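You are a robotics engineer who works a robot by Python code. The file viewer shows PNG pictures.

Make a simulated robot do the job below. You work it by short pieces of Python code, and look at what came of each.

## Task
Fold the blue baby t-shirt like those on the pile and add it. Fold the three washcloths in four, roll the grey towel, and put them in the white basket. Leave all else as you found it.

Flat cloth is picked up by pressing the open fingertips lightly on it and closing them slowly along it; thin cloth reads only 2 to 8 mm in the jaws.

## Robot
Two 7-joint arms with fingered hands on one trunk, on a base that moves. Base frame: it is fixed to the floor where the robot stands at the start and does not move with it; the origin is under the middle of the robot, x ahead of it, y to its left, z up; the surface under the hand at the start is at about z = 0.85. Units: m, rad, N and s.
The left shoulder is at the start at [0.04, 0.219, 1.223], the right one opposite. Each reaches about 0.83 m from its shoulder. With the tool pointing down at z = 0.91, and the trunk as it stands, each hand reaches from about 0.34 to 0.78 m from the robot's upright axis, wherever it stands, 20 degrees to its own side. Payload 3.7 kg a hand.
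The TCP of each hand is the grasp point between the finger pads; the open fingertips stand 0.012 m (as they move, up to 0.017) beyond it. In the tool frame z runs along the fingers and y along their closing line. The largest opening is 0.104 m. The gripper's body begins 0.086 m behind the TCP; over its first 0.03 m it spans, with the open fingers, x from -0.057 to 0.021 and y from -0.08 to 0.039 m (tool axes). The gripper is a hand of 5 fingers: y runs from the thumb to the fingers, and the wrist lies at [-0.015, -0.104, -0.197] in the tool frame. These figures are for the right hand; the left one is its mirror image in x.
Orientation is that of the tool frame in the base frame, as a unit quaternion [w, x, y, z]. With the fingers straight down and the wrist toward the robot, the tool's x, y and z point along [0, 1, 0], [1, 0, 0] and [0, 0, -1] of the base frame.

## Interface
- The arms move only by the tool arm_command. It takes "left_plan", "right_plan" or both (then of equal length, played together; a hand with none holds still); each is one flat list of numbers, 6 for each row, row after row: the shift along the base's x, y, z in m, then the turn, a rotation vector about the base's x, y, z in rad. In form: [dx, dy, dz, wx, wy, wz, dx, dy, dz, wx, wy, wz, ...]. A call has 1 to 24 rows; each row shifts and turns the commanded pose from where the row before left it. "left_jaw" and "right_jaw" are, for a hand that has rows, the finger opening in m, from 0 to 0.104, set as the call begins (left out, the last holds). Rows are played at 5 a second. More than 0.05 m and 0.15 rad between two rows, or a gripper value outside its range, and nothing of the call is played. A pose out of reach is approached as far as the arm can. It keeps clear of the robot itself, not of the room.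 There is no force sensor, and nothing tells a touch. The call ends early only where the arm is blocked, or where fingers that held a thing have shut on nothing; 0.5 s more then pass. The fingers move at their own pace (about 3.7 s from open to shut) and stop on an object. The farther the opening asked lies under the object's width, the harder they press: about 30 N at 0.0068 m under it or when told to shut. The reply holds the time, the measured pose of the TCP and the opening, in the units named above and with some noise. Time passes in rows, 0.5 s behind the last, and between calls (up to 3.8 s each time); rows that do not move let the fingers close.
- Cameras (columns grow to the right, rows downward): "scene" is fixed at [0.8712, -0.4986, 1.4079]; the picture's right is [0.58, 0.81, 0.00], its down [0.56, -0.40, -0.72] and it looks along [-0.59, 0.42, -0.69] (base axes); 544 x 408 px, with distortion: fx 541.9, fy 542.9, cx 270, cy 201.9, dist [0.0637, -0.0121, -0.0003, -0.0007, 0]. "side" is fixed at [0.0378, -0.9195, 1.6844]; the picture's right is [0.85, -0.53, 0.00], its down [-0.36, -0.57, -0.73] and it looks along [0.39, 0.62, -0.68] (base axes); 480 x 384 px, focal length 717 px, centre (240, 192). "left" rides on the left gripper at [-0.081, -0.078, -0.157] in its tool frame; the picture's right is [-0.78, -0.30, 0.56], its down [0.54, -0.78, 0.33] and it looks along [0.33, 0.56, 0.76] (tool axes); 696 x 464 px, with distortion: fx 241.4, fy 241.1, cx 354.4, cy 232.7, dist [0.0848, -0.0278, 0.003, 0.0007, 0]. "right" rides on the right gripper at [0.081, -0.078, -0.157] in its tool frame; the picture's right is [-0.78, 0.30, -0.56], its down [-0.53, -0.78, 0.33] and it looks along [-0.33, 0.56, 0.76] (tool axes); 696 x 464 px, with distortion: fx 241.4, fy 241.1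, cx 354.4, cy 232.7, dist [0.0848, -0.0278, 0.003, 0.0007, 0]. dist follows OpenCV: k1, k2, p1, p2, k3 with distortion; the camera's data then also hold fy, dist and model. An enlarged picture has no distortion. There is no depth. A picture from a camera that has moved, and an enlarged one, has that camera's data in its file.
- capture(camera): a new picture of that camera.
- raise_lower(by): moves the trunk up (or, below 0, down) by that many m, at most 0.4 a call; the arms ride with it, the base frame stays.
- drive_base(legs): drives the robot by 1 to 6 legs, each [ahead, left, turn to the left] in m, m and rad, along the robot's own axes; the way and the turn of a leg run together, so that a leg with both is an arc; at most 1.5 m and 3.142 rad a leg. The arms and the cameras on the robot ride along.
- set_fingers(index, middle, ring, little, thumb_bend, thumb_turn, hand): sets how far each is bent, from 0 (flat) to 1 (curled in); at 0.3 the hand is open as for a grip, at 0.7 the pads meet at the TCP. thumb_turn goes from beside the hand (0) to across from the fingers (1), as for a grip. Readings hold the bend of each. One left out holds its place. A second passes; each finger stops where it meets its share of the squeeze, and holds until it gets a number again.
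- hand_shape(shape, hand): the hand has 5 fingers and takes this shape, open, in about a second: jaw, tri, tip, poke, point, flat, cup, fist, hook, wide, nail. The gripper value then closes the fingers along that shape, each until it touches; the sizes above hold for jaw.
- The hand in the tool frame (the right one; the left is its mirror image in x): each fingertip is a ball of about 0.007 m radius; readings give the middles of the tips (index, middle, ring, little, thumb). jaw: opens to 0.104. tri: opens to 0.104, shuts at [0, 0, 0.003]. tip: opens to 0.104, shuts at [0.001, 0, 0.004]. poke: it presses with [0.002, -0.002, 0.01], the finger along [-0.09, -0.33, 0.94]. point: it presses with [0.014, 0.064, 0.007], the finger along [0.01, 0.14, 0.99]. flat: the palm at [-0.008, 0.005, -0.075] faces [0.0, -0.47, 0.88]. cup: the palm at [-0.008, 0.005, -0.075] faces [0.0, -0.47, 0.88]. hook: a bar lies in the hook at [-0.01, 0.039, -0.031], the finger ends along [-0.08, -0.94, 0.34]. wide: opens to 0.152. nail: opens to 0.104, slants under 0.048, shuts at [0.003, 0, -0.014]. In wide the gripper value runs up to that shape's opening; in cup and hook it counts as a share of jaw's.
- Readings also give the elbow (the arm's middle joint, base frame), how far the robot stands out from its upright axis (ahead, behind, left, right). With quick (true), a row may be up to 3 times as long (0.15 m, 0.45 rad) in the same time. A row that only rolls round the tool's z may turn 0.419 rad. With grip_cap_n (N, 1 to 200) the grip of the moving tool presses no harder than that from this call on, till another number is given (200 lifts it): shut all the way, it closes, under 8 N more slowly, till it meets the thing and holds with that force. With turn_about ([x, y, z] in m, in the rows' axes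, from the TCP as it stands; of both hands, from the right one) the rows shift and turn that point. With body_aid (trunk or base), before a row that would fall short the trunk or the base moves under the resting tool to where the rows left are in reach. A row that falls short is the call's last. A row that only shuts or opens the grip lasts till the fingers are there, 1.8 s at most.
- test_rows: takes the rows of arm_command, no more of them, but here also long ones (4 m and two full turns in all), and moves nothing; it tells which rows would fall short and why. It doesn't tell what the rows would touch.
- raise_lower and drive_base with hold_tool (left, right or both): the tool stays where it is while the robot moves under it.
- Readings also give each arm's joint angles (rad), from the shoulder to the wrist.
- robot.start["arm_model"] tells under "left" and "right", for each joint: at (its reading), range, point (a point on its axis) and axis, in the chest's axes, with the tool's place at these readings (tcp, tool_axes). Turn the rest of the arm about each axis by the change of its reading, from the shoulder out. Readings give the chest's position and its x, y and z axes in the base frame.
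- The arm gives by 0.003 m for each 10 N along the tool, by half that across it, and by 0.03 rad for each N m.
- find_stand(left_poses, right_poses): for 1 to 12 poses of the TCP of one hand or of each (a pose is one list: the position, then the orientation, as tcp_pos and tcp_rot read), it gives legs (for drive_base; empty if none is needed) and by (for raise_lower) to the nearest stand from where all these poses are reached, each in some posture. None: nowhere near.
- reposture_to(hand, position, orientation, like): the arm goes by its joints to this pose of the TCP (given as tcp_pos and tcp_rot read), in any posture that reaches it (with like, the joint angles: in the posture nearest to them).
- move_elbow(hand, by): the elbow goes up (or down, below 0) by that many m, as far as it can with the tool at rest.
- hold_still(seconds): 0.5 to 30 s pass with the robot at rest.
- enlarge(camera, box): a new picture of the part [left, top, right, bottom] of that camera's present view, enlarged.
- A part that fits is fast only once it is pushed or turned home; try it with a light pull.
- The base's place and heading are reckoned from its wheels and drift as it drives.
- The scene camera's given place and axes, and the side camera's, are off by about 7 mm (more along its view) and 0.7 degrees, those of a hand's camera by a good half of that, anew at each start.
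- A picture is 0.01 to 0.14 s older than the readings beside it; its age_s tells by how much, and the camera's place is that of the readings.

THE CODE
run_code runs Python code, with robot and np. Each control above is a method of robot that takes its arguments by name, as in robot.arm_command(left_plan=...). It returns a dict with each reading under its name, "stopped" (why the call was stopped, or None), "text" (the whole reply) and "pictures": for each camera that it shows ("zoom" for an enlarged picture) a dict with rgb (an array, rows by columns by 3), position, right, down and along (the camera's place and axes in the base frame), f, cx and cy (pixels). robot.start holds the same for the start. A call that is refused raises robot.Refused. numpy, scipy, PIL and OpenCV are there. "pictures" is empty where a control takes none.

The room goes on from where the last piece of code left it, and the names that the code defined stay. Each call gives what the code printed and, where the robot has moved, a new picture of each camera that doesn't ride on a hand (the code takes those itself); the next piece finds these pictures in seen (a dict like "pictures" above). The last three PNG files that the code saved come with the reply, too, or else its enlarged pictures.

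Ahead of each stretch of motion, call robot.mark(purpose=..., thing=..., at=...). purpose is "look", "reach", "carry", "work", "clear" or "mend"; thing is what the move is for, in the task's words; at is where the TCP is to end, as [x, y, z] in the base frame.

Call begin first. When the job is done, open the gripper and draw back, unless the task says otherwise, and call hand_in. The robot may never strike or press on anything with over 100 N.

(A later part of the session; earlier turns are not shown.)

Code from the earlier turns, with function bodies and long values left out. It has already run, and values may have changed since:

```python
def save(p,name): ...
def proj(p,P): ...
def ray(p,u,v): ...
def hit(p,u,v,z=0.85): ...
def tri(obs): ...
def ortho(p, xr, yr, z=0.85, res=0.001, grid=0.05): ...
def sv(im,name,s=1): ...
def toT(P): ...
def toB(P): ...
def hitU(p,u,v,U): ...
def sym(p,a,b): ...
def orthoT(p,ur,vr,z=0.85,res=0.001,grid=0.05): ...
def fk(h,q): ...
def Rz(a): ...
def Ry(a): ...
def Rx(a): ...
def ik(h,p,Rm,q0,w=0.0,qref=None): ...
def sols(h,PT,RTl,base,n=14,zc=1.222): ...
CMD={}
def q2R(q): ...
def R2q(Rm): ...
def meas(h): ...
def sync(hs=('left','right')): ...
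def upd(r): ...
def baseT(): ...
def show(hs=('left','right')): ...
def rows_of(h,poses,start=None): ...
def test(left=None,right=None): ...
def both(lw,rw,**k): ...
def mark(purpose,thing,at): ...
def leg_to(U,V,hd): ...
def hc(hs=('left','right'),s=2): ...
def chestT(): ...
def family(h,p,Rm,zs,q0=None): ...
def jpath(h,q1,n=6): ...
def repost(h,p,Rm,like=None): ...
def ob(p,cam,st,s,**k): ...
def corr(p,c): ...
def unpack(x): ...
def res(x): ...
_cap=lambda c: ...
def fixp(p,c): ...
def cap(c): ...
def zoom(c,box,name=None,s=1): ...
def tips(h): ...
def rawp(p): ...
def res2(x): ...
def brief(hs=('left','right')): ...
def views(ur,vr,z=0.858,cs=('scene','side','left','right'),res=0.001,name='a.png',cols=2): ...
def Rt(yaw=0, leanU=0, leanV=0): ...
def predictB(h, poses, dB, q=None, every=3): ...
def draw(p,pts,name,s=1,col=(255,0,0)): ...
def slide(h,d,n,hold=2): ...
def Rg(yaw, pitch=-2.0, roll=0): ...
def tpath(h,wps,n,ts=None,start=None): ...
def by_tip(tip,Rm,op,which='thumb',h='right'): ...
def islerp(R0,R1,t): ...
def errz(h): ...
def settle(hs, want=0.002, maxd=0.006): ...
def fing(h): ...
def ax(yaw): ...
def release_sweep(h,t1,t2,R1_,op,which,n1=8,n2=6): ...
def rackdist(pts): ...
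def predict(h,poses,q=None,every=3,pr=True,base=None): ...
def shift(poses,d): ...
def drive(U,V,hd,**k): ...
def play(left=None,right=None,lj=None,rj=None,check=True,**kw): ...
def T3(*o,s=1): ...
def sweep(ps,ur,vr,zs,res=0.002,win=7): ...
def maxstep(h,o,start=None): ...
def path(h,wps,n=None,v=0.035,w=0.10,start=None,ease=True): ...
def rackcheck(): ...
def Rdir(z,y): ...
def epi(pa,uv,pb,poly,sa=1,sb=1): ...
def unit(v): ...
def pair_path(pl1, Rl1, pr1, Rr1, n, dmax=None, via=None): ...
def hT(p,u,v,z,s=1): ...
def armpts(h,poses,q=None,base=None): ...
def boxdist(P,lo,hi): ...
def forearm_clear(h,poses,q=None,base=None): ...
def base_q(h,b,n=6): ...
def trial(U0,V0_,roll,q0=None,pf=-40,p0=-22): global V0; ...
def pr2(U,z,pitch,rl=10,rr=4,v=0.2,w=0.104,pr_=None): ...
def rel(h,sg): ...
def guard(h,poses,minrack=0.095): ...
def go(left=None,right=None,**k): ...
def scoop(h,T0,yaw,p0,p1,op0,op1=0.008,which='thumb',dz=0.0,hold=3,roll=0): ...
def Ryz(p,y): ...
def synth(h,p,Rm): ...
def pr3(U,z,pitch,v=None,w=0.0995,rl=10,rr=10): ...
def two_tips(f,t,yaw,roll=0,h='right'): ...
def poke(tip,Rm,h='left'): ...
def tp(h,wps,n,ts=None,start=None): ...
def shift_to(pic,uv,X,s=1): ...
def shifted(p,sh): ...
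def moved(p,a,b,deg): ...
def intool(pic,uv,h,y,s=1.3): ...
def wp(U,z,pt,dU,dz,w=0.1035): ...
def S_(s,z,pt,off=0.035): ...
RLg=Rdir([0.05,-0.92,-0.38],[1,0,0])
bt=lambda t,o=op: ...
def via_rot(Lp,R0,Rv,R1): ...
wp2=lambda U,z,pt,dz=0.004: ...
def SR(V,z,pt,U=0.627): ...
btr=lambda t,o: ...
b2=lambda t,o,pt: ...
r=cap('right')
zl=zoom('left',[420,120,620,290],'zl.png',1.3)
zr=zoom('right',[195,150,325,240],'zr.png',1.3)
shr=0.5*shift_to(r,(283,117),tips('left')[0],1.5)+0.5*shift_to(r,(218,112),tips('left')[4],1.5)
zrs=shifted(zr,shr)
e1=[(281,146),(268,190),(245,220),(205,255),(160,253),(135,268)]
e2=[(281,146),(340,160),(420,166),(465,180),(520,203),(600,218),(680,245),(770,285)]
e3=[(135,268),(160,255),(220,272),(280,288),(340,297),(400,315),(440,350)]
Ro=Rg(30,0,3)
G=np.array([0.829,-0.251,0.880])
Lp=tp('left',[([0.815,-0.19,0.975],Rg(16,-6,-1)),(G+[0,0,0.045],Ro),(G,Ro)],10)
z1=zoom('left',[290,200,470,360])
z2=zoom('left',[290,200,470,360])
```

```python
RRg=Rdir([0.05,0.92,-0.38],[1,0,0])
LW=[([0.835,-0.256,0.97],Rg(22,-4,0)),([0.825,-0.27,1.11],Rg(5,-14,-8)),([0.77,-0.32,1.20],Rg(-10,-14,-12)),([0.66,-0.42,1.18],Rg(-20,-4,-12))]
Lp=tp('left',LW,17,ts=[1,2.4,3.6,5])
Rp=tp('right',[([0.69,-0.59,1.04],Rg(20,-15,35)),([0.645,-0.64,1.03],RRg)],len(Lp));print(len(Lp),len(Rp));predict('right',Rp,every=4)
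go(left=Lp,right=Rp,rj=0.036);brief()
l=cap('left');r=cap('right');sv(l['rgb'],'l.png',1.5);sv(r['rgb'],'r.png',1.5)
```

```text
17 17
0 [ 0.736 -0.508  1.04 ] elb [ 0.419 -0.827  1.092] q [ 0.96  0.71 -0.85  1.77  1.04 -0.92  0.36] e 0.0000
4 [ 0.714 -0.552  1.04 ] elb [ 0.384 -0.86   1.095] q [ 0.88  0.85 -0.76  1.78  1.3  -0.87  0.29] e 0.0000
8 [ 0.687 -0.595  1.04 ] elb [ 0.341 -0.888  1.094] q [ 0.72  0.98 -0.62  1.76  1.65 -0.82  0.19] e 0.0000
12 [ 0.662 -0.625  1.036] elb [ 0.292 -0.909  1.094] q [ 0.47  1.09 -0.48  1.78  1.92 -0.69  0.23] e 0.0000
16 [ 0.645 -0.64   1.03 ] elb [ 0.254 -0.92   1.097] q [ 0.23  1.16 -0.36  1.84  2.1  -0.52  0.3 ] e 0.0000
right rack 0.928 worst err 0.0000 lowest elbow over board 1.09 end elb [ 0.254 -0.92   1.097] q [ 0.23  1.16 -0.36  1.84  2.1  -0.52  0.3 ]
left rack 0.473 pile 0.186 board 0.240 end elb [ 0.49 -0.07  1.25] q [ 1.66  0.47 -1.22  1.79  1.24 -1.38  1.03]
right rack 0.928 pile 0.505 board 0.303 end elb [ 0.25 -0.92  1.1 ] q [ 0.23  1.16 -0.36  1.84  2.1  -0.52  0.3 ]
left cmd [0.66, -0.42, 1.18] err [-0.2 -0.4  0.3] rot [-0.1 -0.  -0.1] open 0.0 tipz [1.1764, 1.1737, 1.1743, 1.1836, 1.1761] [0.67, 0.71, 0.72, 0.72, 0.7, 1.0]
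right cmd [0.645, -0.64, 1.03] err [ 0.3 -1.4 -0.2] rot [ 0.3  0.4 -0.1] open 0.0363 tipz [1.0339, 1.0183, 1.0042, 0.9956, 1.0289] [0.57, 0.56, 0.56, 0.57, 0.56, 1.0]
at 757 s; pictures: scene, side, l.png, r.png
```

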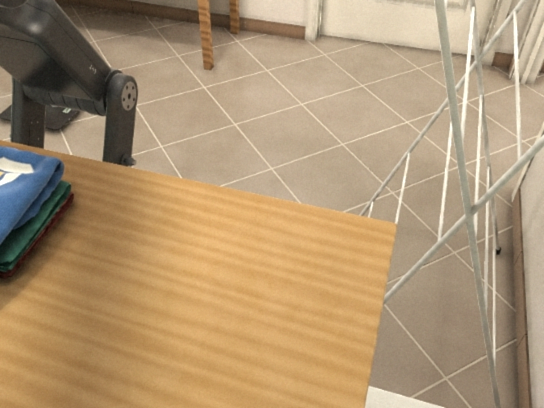

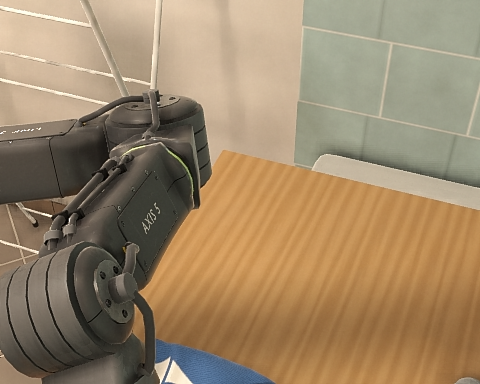

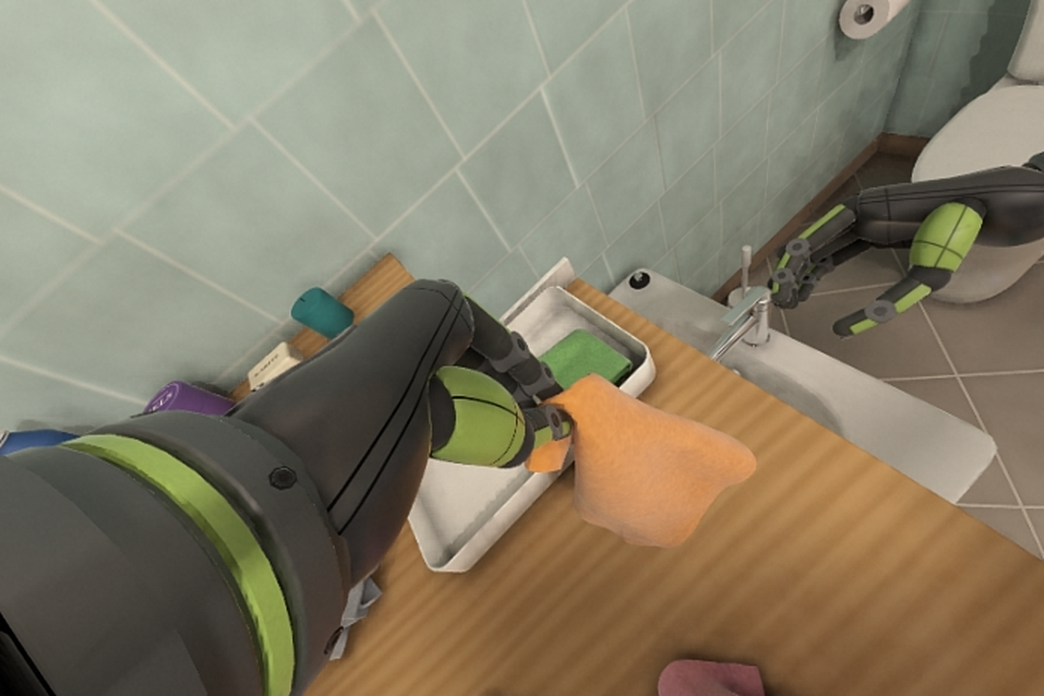

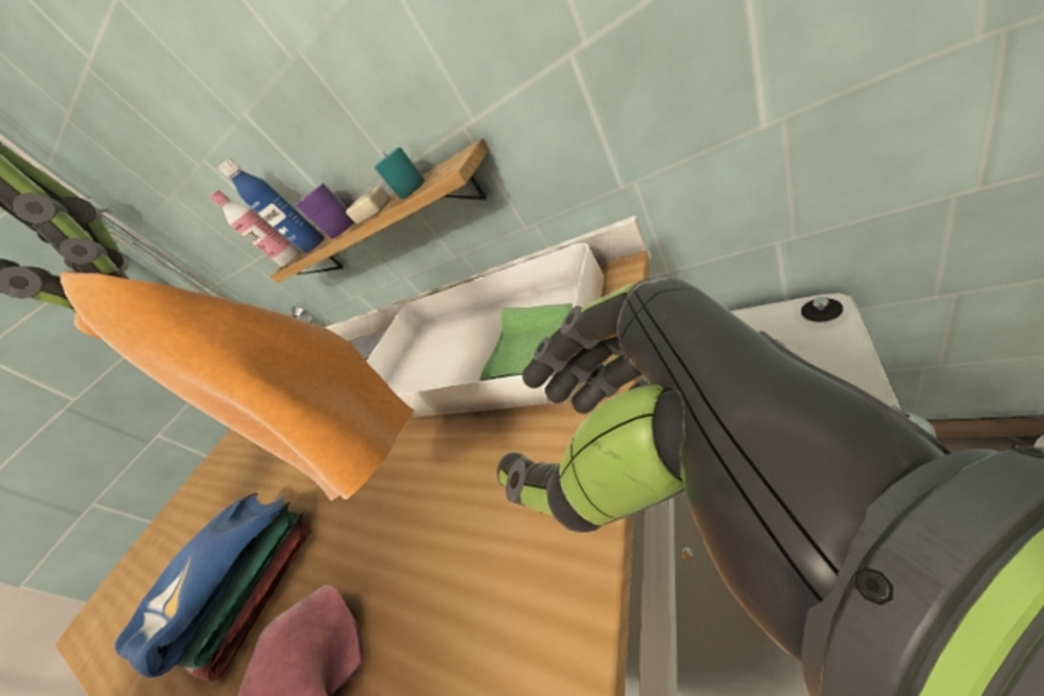

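```python
zl=zoom('left',[330,230,520,390],'zl.png',1.3);zr=zoom('right',[20,160,300,350],'zr.png',1.3)
```

```text
at 761 s; pictures: zl.png, zr.png
```

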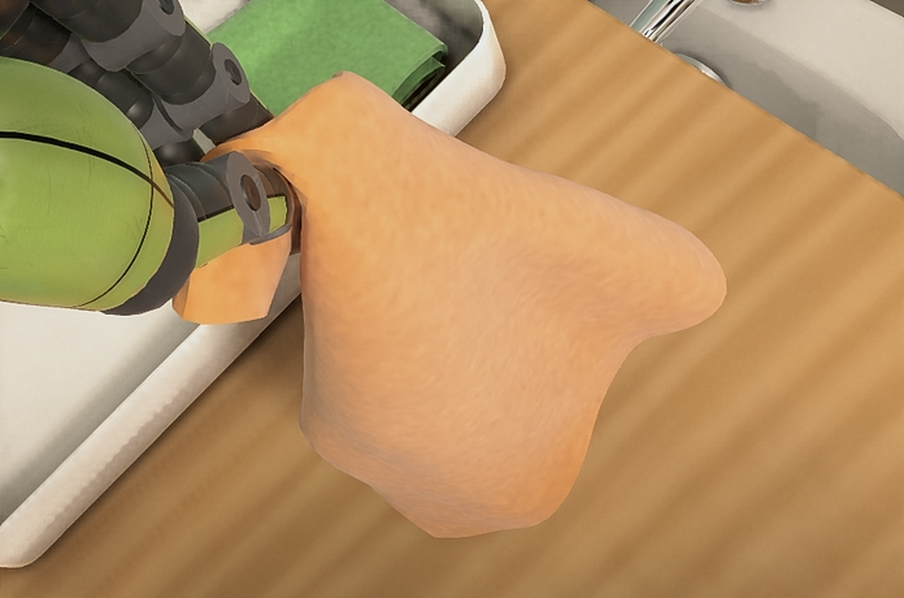

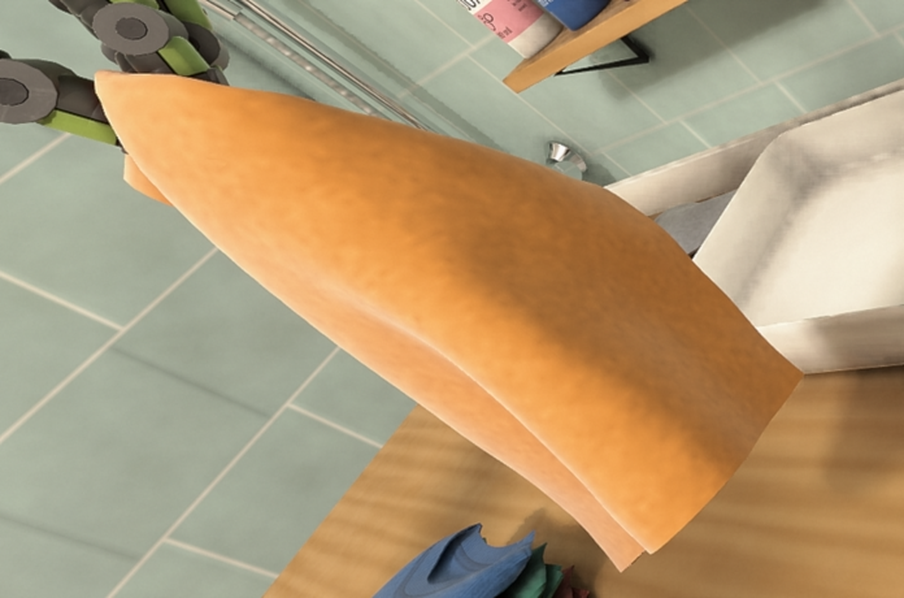

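```python
r_prev=zr;pL0=CMD['left'][0].copy()
Ro=Rz(-82)@CMD['left'][1]
Lp=path('left',[([0.645,-0.425,1.18],Ro)],n=12);print(test(left=Lp))
Rm=Rz(18)@RRg
mark('reach','orange washcloth',[0.66,-0.48,0.99])
go(left=Lp,right=path('right',[([0.685,-0.61,1.02],Rm)],n=12));brief()
l=cap('left');r=cap('right');zl=zoom('left',[310,210,520,400],'zl.png',1.3);zr=zoom('right',[20,140,340,380],'zr.png',1.3)
```

```text
every row is in reach
left rack 0.494 pile 0.296 board 0.371 end elb [ 0.52 -0.16  1.24] q [ 1.58  0.17 -1.01  1.    1.96 -1.73 -0.74]
right rack 0.929 pile 0.637 board 0.298 end elb [ 0.34 -0.87  1.06] q [ 0.63  0.86 -0.54  1.41  2.12 -1.    0.07]
left cmd [0.645, -0.425, 1.18] err [ 0.2  0.1 -0. ] rot [-0.3  0.  -0.1] open 0.0 tipz [1.1774, 1.173, 1.1741, 1.1834, 1.1772] [0.66, 0.72, 0.72, 0.72, 0.7, 1.0]
right cmd [0.685, -0.61, 1.02] err [ 0.3 -1.1 -0.6] rot [ 0.2  0.5 -0.3] open 0.0363 tipz [1.0235, 1.0079, 0.9937, 0.9851, 1.0185] [0.57, 0.56, 0.56, 0.57, 0.56, 1.0]
at 769 s; pictures: scene, side, zl.png, zr.png
```

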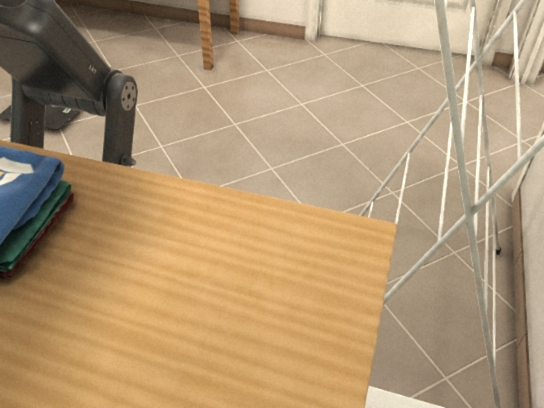

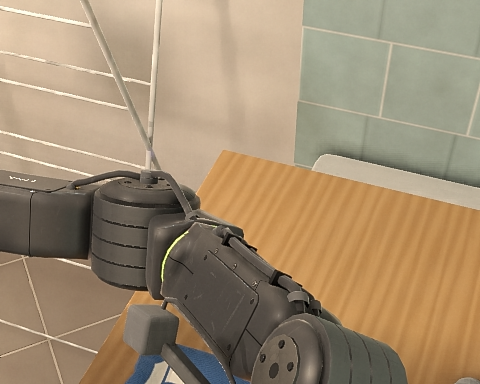

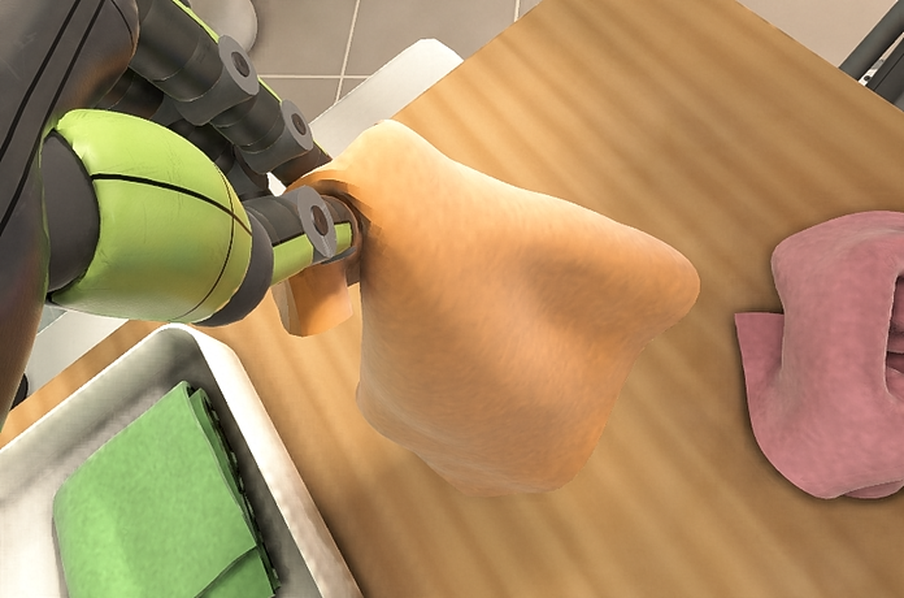

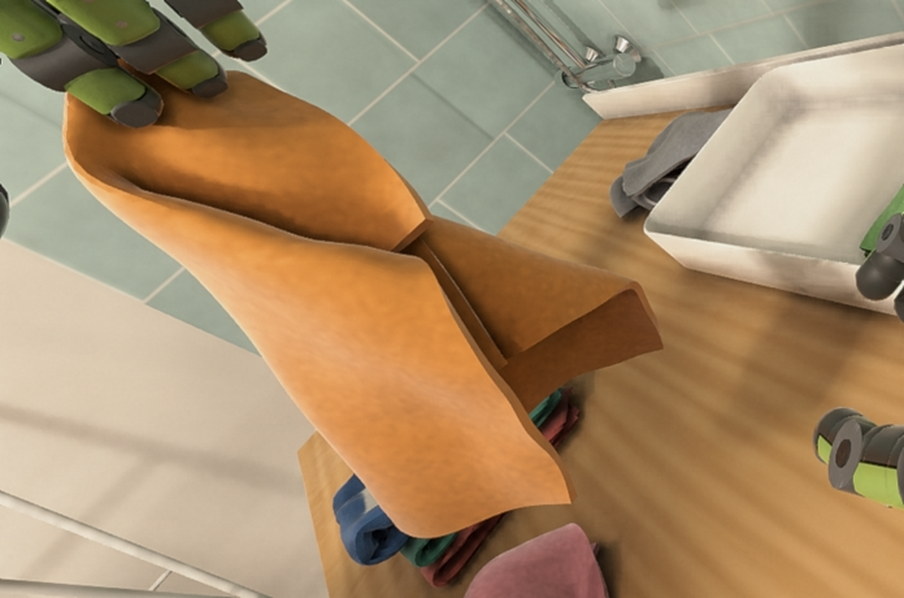

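```python
rp=moved(r_prev,pL0,CMD['left'][0],-82)
B=T3((rp,803,375),(zr,571,503),s=1.3)
top=[(803,375),(760,330),(720,285),(690,255),(650,218),(605,187),(540,168)]
E1=[epi(zr,uv,rp,top,1.3,1.3) for uv in [(556,460),(527,415),(497,375),(440,285)]]
side=[(803,375),(780,410),(750,452),(715,495),(680,530),(650,552)]
E2=[epi(zr,uv,rp,side,1.3,1.3) for uv in [(540,505),(505,512),(465,530),(420,538)]]
print([(proj(zl,toB(x))*1.3).round() for x in [B]+E2])
```

```text
[ 0.585 -0.454  0.987] [0.005, 0.005]
[ 0.595 -0.455  1.003] 0.0
[ 0.606 -0.464  1.032] 0.0001
[ 0.614 -0.47   1.055] 0.0
[ 0.631 -0.472  1.095] 0.0001
[ 0.576 -0.45   0.995] 0.0025
[ 0.566 -0.446  1.003] 0.0007
[ 0.553 -0.442  1.011] 0.0007
[ 0.541 -0.432  1.019] 0.0
[array([524., 233.]), array([542., 223.]), array([564., 209.]), array([591., 190.]), array([631., 182.])]
at 769 s; pictures: none, as the robot has not moved
```

```python
r_prev=zr;pL0=CMD['left'][0].copy();dL=np.array([0.012,0.0,0.055])
Lp=path('left',[(pL0+dL,Rz(-8)@CMD['left'][1])],n=8)
Bn=pL0+dL+Rz(-8)@(B-pL0)
a=133;zd=unit(np.array([np.cos(np.radians(a)),np.sin(np.radians(a)),0.33]));RB=Rdir(zd,ax(a-90))
G=Bn+np.array([-0.006,0.004,0.029])
Rp=path('right',[(G-0.075*zd,RB)],n=8);print(test(left=Lp,right=Rp),G)
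go(left=Lp,right=Rp);brief()
l=cap('left');r=cap('right');zl=zoom('left',[310,210,520,400],'zl.png',1.3);zr=zoom('right',[160,170,420,400],'zr.png',1.3)
```

```text
every row is in reach [ 0.587 -0.441  1.071]
left rack 0.517 pile 0.314 board 0.389 end elb [ 0.51 -0.21  1.29] q [ 1.76 -0.   -1.01  0.58  2.   -1.94 -0.97]
right rack 0.929 pile 0.503 board 0.139 end elb [ 0.4  -0.75  1.  ] q [ 0.66  0.42 -0.57  1.06  2.48 -1.44  0.11]
left cmd [0.657, -0.425, 1.235] err [0.9 0.2 0.4] rot [-0.2 -0.  -0. ] open 0.0 tipz [1.2321, 1.229, 1.2295, 1.2389, 1.2327] [0.65, 0.72, 0.72, 0.72, 0.7, 1.0]
right cmd [0.636, -0.493, 1.0475] err [ 0.4 -0.5 -0. ] rot [0.3 0.3 0. ] open 0.0363 tipz [1.0545, 1.0383, 1.0208, 1.0033, 1.0494] [0.57, 0.56, 0.56, 0.56, 0.56, 1.0]
at 772 s; pictures: scene, side, zl.png, zr.png
```

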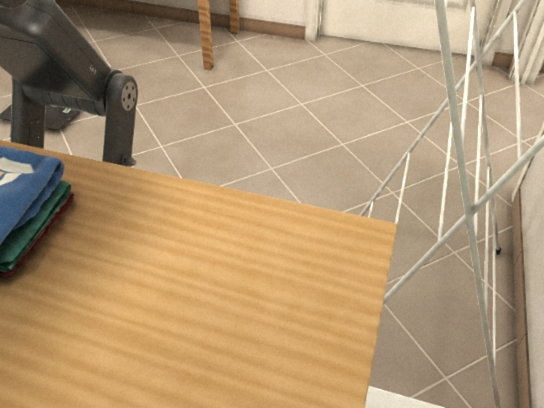

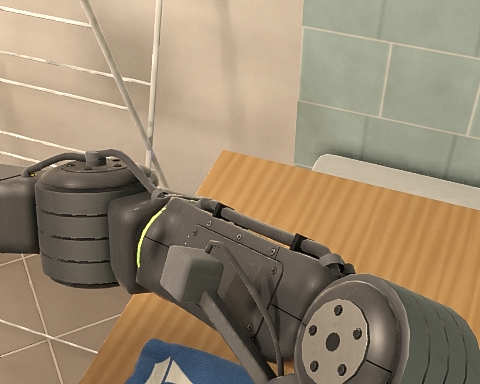

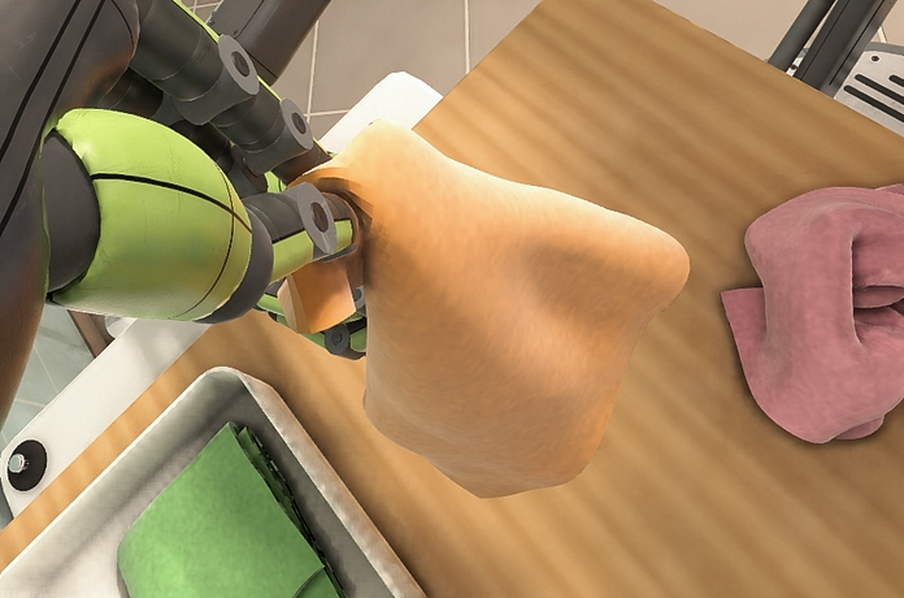

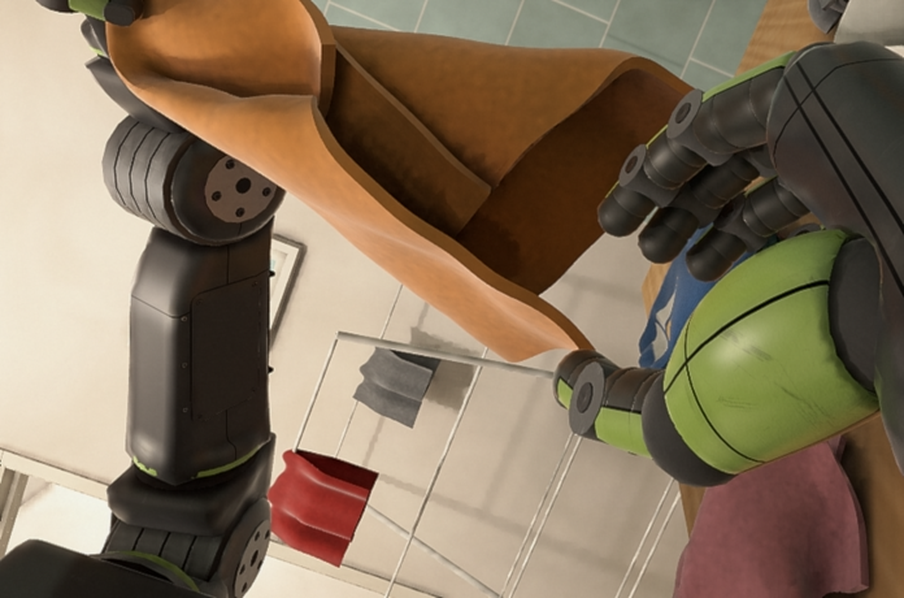

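```python
rp=moved(r_prev,pL0,CMD['left'][0],-8)
B=T3((rp,571,503),(zr,588,352),s=1.3)
top=[(571,503),(566,480),(556,460),(527,415),(497,375),(440,285)]
E1=[epi(zr,uv,rp,top,1.3,1.3) for uv in [(575,335),(545,312),(490,282),(420,228)]]
side=[(571,503),(540,505),(505,512),(465,530),(420,538)]
E2=[epi(zr,uv,rp,side,1.3,1.3) for uv in [(555,350),(515,361)]]
p,Rm=meas('right')
for X in [B]+E1+E2: print((Rm.T@(X-p)).round(3))
```

```text
[ 0.592 -0.449  1.041] [0.0019, 0.0019]
[ 0.598 -0.45   1.05 ] 0.0001
[ 0.604 -0.455  1.064] 0.0
[ 0.611 -0.467  1.087] 0.0001
[ 0.621 -0.471  1.115] 0.0002
[ 0.548 -0.365  1.046] 0.0
[ 0.55  -0.396  1.064] 0.0
[-0.026 -0.002  0.058]
[-0.016  0.002  0.056]
[0.    0.003 0.053]
[0.025 0.    0.047]
[0.055 0.005 0.047]
[-0.051  0.023  0.146]
[-0.026  0.004  0.129]
at 772 s; pictures: none, as the robot has not moved
```

```python
p,Rm=CMD['right']
go(right=path('right',[(p+Rm@np.array([-0.005,0.001,0.074]),Rm)],n=6));brief(['right'])
z1=zoom('right',[270,210,420,360])
for y in (-0.004,0.002): print(y,intool(z1,(500,300),'right',y,1).round(3))
sv(z1['rgb'],'zr.png',1.3)
```

```text
right rack 0.929 pile 0.449 board 0.136 end elb [ 0.37 -0.76  0.98] q [ 0.52  0.44 -0.57  1.41  2.43 -1.21  0.2 ]
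right cmd [0.5877, -0.4397, 1.066] err [-0.  -0.9  0.3] rot [0.1 0.4 0.1] open 0.0363 tipz [1.0732, 1.057, 1.0395, 1.022, 1.0683] [0.57, 0.56, 0.56, 0.56, 0.56, 1.0]
-0.004 [-0.039 -0.004 -0.002]
0.002 [-0.05   0.002  0.011]
at 774 s; pictures: scene, side, zr.png
```

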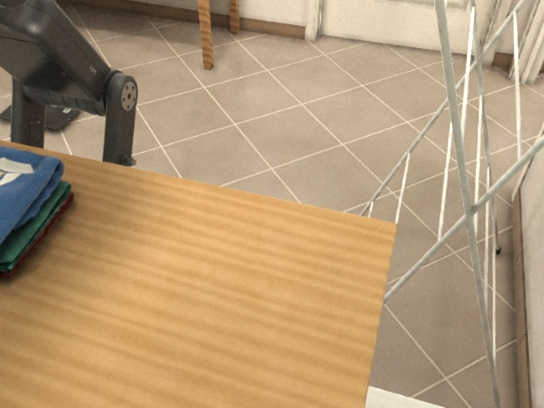

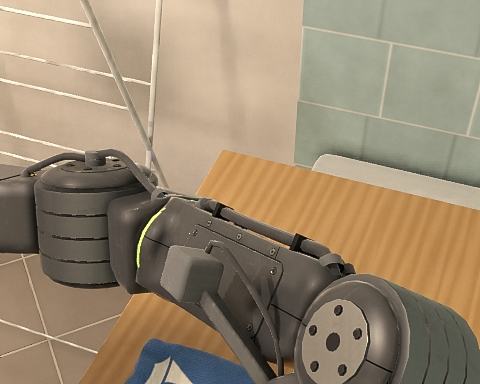

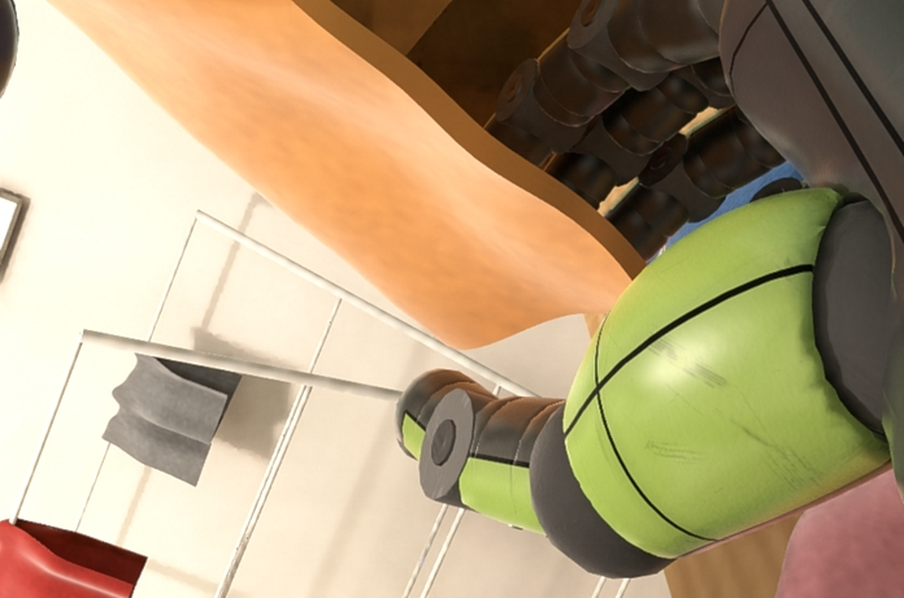

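```python
play(right=slide('right',[0,0,0],1,0),rj=0.0);brief(['right'])
z1=zoom('right',[270,210,420,360],'zr.png',1.3)
RRs=Rz(85)@Rdir([0.08,0.45,-0.89],[1,0,0])
RW=[([0.61,-0.49,1.12],Rdir([-0.65,0.65,-0.3],[0.7,0.7,0])),([0.645,-0.51,1.19],RRs)]
LW=[([0.66,-0.36,1.19],Rg(-85,-8,-14)),([0.66,-0.33,1.13],Rg(-65,-8,-25))]
Rp=tp('right',RW,12);Lp=tp('left',LW,len(Rp));print(len(Rp),test(left=Lp,right=Rp),[round(float(np.linalg.norm(a[0]-b[0])),3) for a,b in zip(Lp,Rp)]);predict('right',Rp,every=0);guard('left',Lp)
```

```text
right cmd [0.5877, -0.4397, 1.066] err [-0.3 -0.9  0.4] rot [-0.   0.4  0.1] open 0.0 tipz [1.0735, 1.0574, 1.0399, 1.0213, 1.0688] [0.69, 0.71, 0.72, 0.72, 0.7, 1.0]
17 every row is in reach [0.178, 0.173, 0.168, 0.163, 0.16, 0.158, 0.156, 0.156, 0.156, 0.158, 0.161, 0.165, 0.17, 0.175, 0.181, 0.186, 0.19]
right rack 0.928 worst err 0.0000 lowest elbow over board 0.99 end elb [ 0.502 -0.742  1.203] q [ 1.45  0.4  -0.79  1.09  1.95 -1.86 -0.42]
left rack 0.478 pile 0.261 board 0.335 end elb [ 0.47 -0.02  1.19] q [ 1.4   0.64 -1.07  1.38  2.03 -1.35 -0.3 ]
at 777 s; pictures: scene, side, zr.png
```

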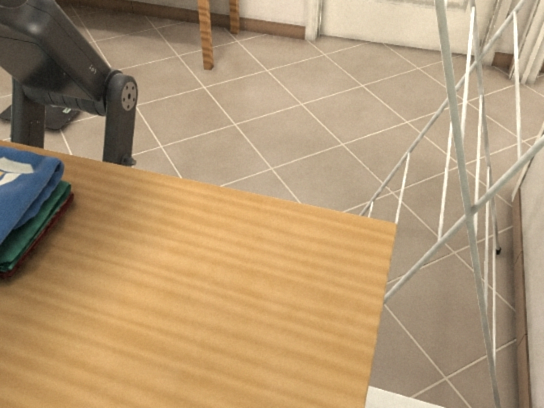

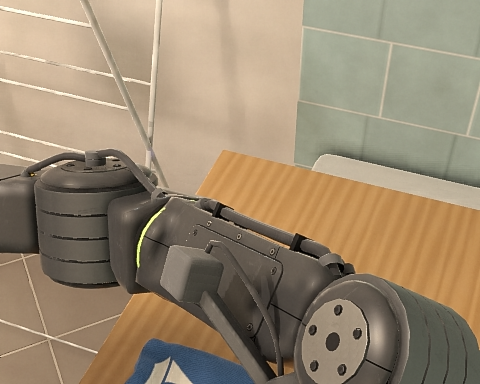

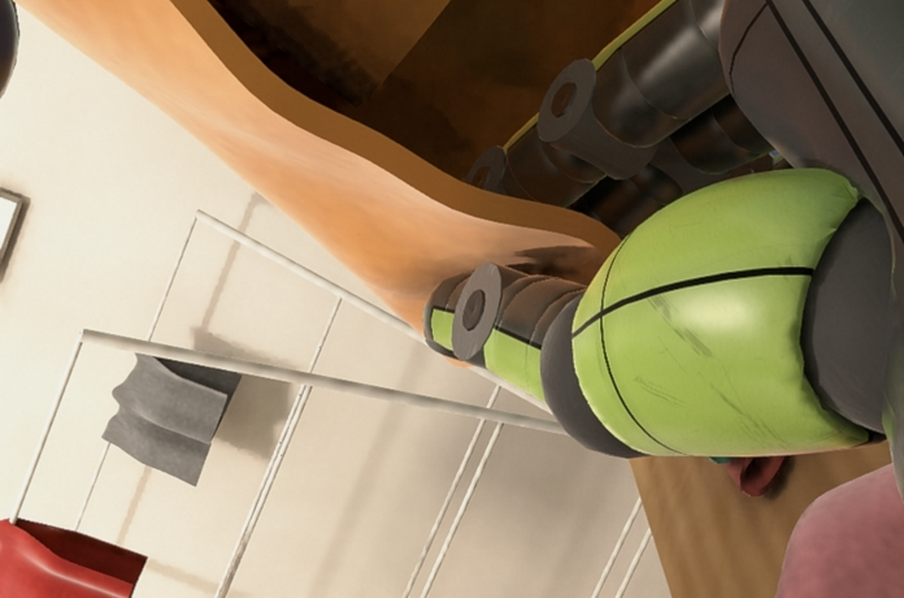

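```python
mark('work','orange washcloth',[0.645,-0.51,1.19])
go(left=Lp[:12],right=Rp[:12])
RLw=Rz(-20)@RLg
L2=tp('left',[([0.665,-0.32,1.13],Rg(-60,-10,-30)),([0.68,-0.30,1.07],Rg(-35,-12,-55)),([0.685,-0.32,1.04],RLw)],12)
R2=Rp[12:]+tp('right',[([0.65,-0.50,1.195],RRs),([0.65,-0.50,1.165],RRs)],len(L2)-5,start=Rp[-1])
go(left=L2,right=R2,lj=0.036);brief()
l=cap('left');r=cap('right');sv(l['rgb'],'l.png',1.5);sv(r['rgb'],'r.png',1.5)
```

```text
left rack 0.489 pile 0.282 board 0.357 end elb [ 0.48 -0.04  1.21] q [ 1.49  0.56 -1.06  1.32  2.03 -1.45 -0.42]
right rack 0.928 pile 0.459 board 0.154 end elb [ 0.46 -0.79  1.13] q [ 1.15  0.57 -0.7   1.34  2.09 -1.56  0.03]
left rack 0.419 pile 0.172 board 0.246 end elb [0.39 0.04 1.1 ] q [ 0.95  0.86 -1.05  1.56  2.23 -0.67  0.17]
right rack 0.928 pile 0.584 board 0.330 end elb [ 0.5  -0.74  1.19] q [ 1.41  0.39 -0.81  1.09  1.93 -1.83 -0.45]
left cmd [0.685, -0.32, 1.04] err [ 0.2  1.1 -0.2] rot [ 0.1 -0.1 -0. ] open 0.0357 tipz [1.0444, 1.0291, 1.014, 1.0062, 1.038] [0.56, 0.56, 0.56, 0.56, 0.57, 1.0]
right cmd [0.65, -0.5, 1.165] err [-0.2 -0.6  0.7] rot [ 0.2  0.4 -0.5] open 0.0 tipz [1.1649, 1.1567, 1.1517, 1.1564, 1.1637] [0.67, 0.71, 0.72, 0.72, 0.7, 1.0]
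at 786 s; pictures: scene, side, l.png, r.png
```

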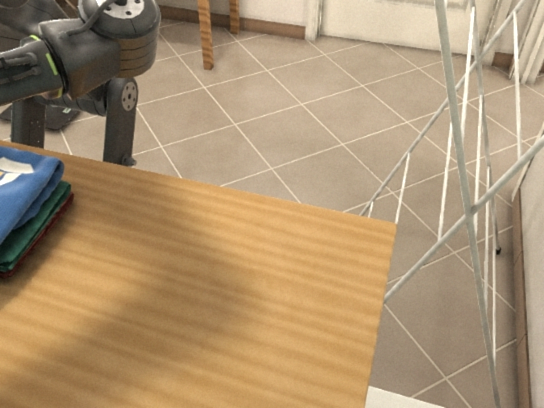

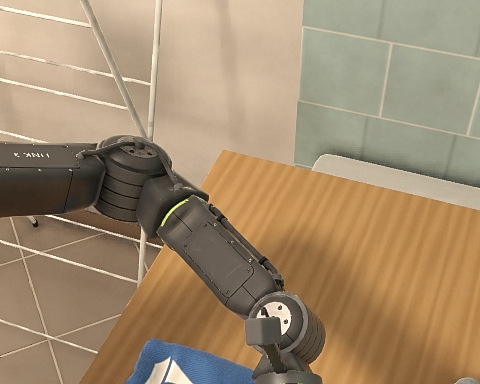

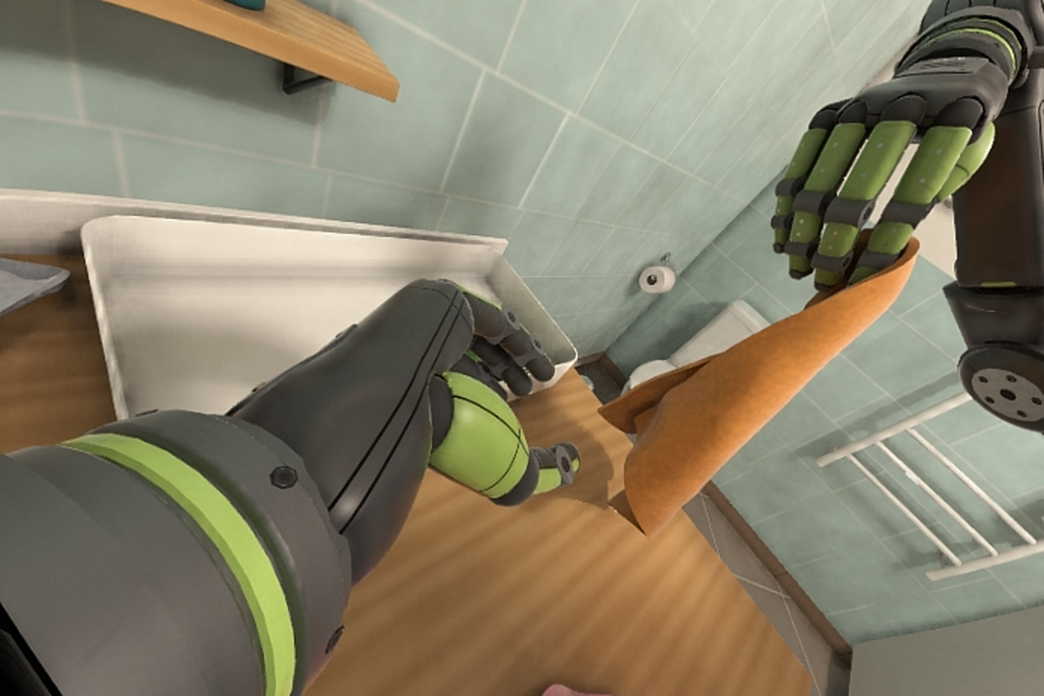

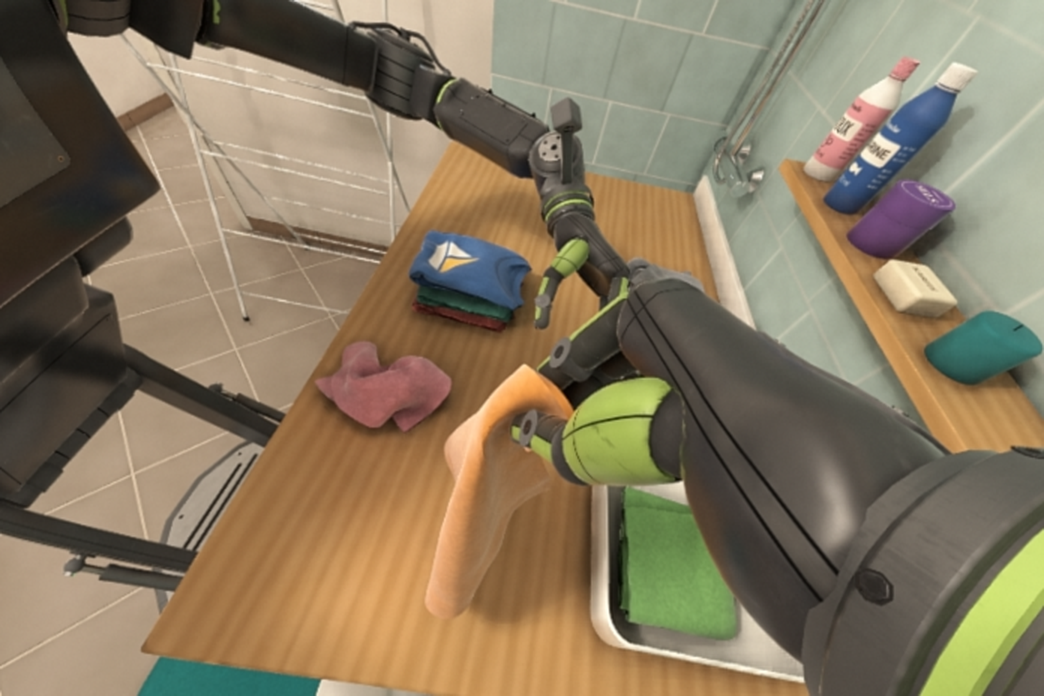

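```python
zl=zoom('left',[380,140,630,380],'zl.png',1.4);zr=zoom('right',[250,230,420,420],'zr.png',1.3);a=zoom('left',[385,215,505,365],'a.png',1.4)
```

```text
at 791 s; pictures: zl.png, zr.png, a.png
```

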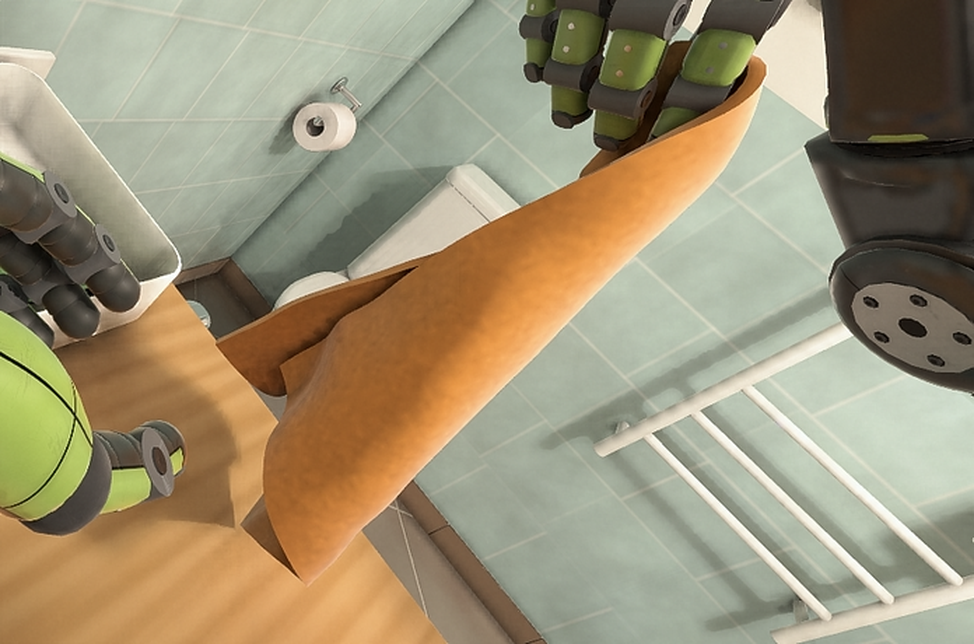

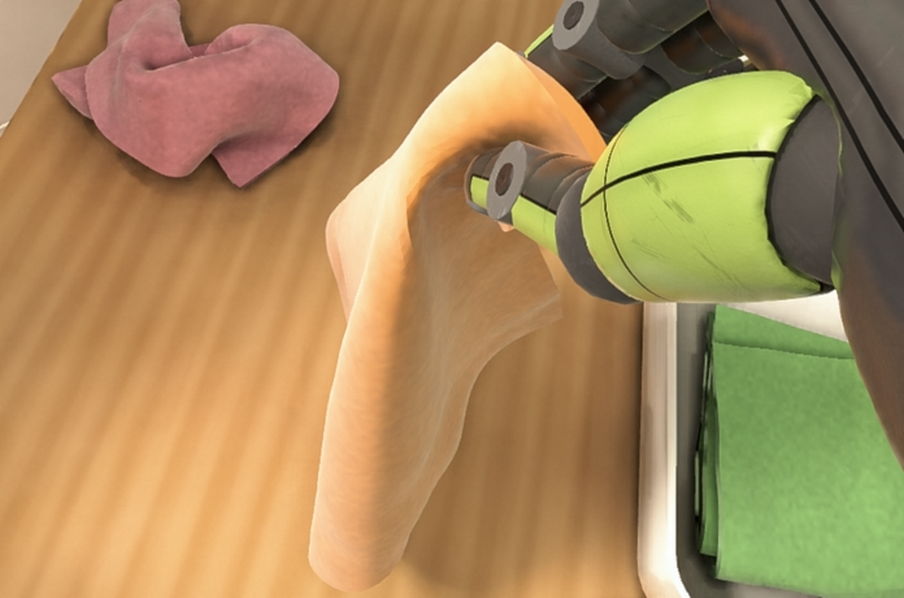

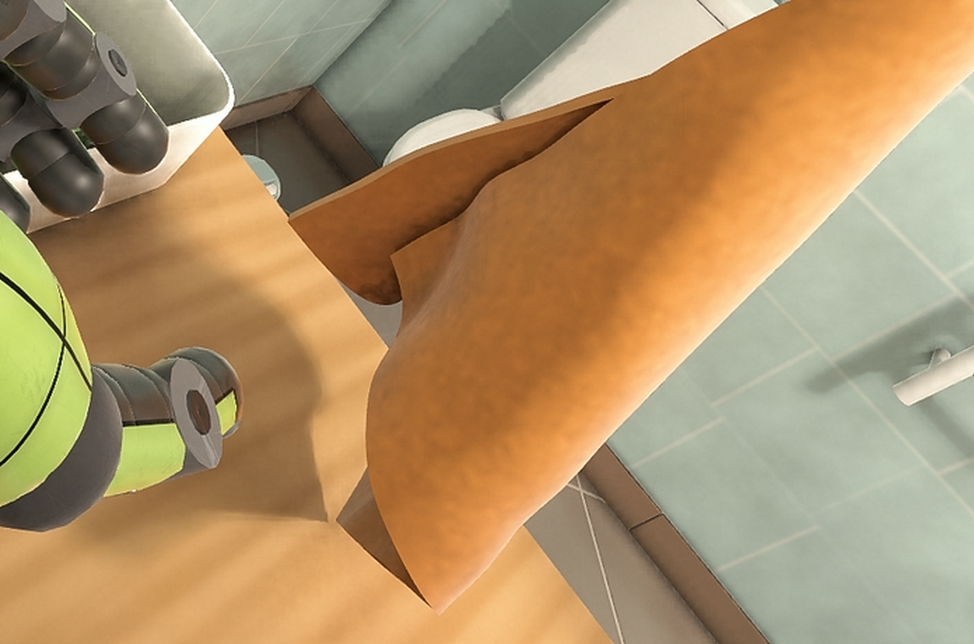

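```python
Rn=Rg(118,8,-22)
Rp=tp('right',[([0.655,-0.505,1.19],Rg(100,2,2)),([0.66,-0.51,1.185],Rn)],8);print(test(right=Rp))
go(right=Rp);brief(['right'])
l=cap('left');r=cap('right');zl=zoom('left',[370,140,640,400],'zl.png',1.4);zr=zoom('right',[180,200,420,440],'zr.png',1.3)
```

```text
every row is in reach
right rack 0.927 pile 0.586 board 0.360 end elb [ 0.49 -0.77  1.2 ] q [ 1.42  0.49 -0.76  1.53  1.7  -1.76 -1.16]
right cmd [0.66, -0.51, 1.185] err [-0.6 -0.9  0.6] rot [-0.2  0.5 -0.3] open 0.0 tipz [1.1784, 1.1854, 1.1949, 1.212, 1.1832] [0.67, 0.71, 0.72, 0.72, 0.7, 1.0]
at 794 s; pictures: scene, side, zl.png, zr.png
```

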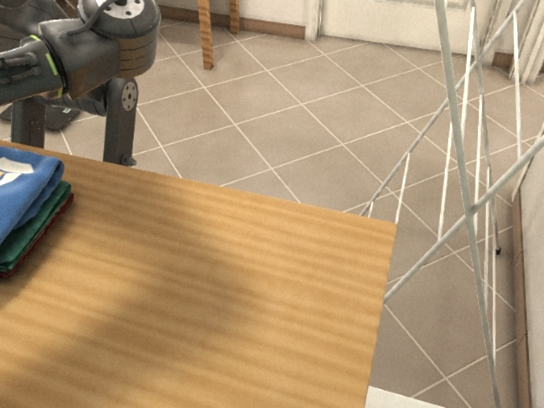

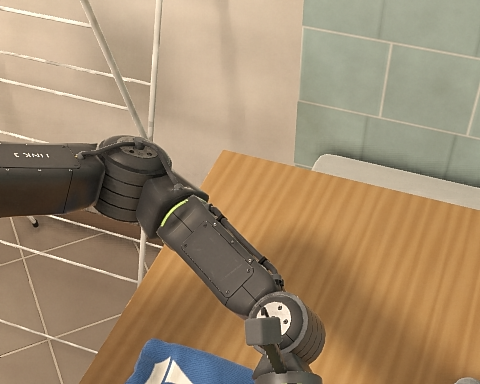

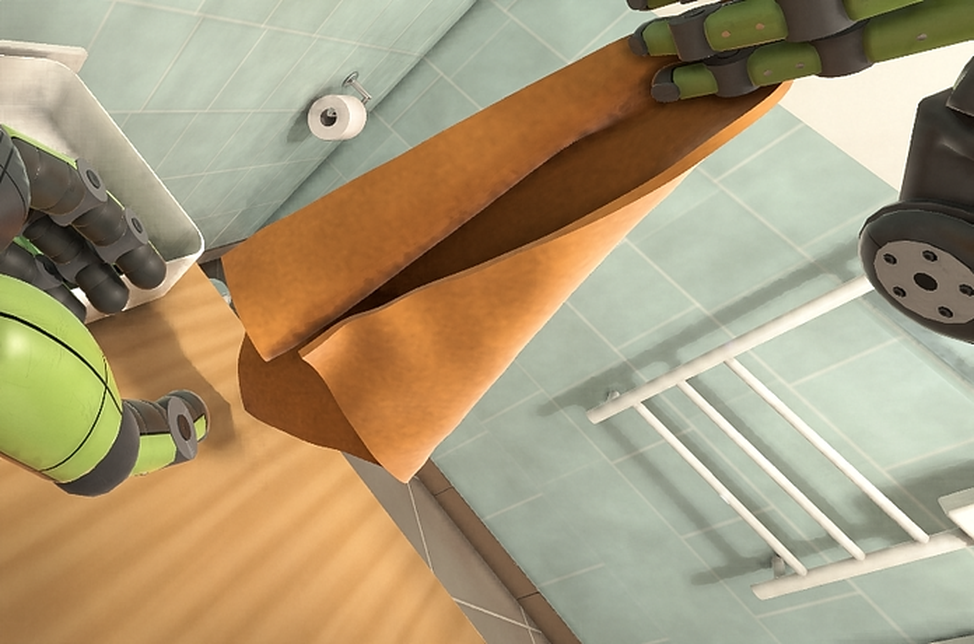

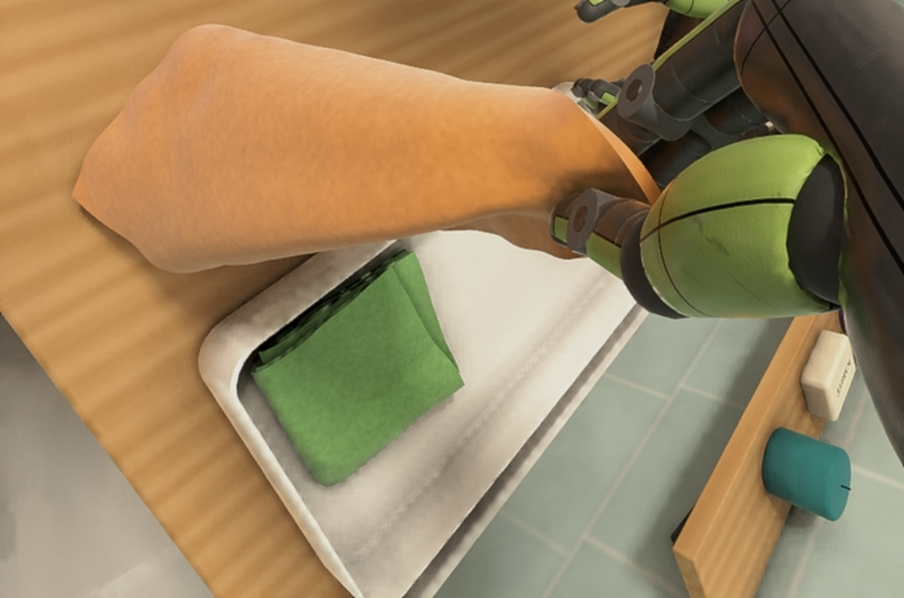

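```python
l_prev=zl
Rm=Rz(-40)@RLg
Lp=path('left',[([0.725,-0.385,1.03],Rm)],n=6);print(test(left=Lp))
mark('reach','orange washcloth',[0.67,-0.46,1.0])
go(left=Lp);brief(['left'])
l=cap('left');zl=zoom('left',[340,170,640,420],'zl.png',1.4)
```

```text
every row is in reach
left rack 0.437 pile 0.165 board 0.236 end elb [ 0.48 -0.08  1.1 ] q [ 1.13  0.4  -1.04  0.88  2.29 -1.19 -0.15]
left cmd [0.725, -0.385, 1.03] err [ 0.7 -0.4  0.4] rot [-0.   0.1  0.1] open 0.0357 tipz [1.035, 1.0196, 1.0046, 0.9967, 1.0287] [0.56, 0.56, 0.56, 0.56, 0.57, 1.0]
at 800 s; pictures: scene, side, zl.png
```

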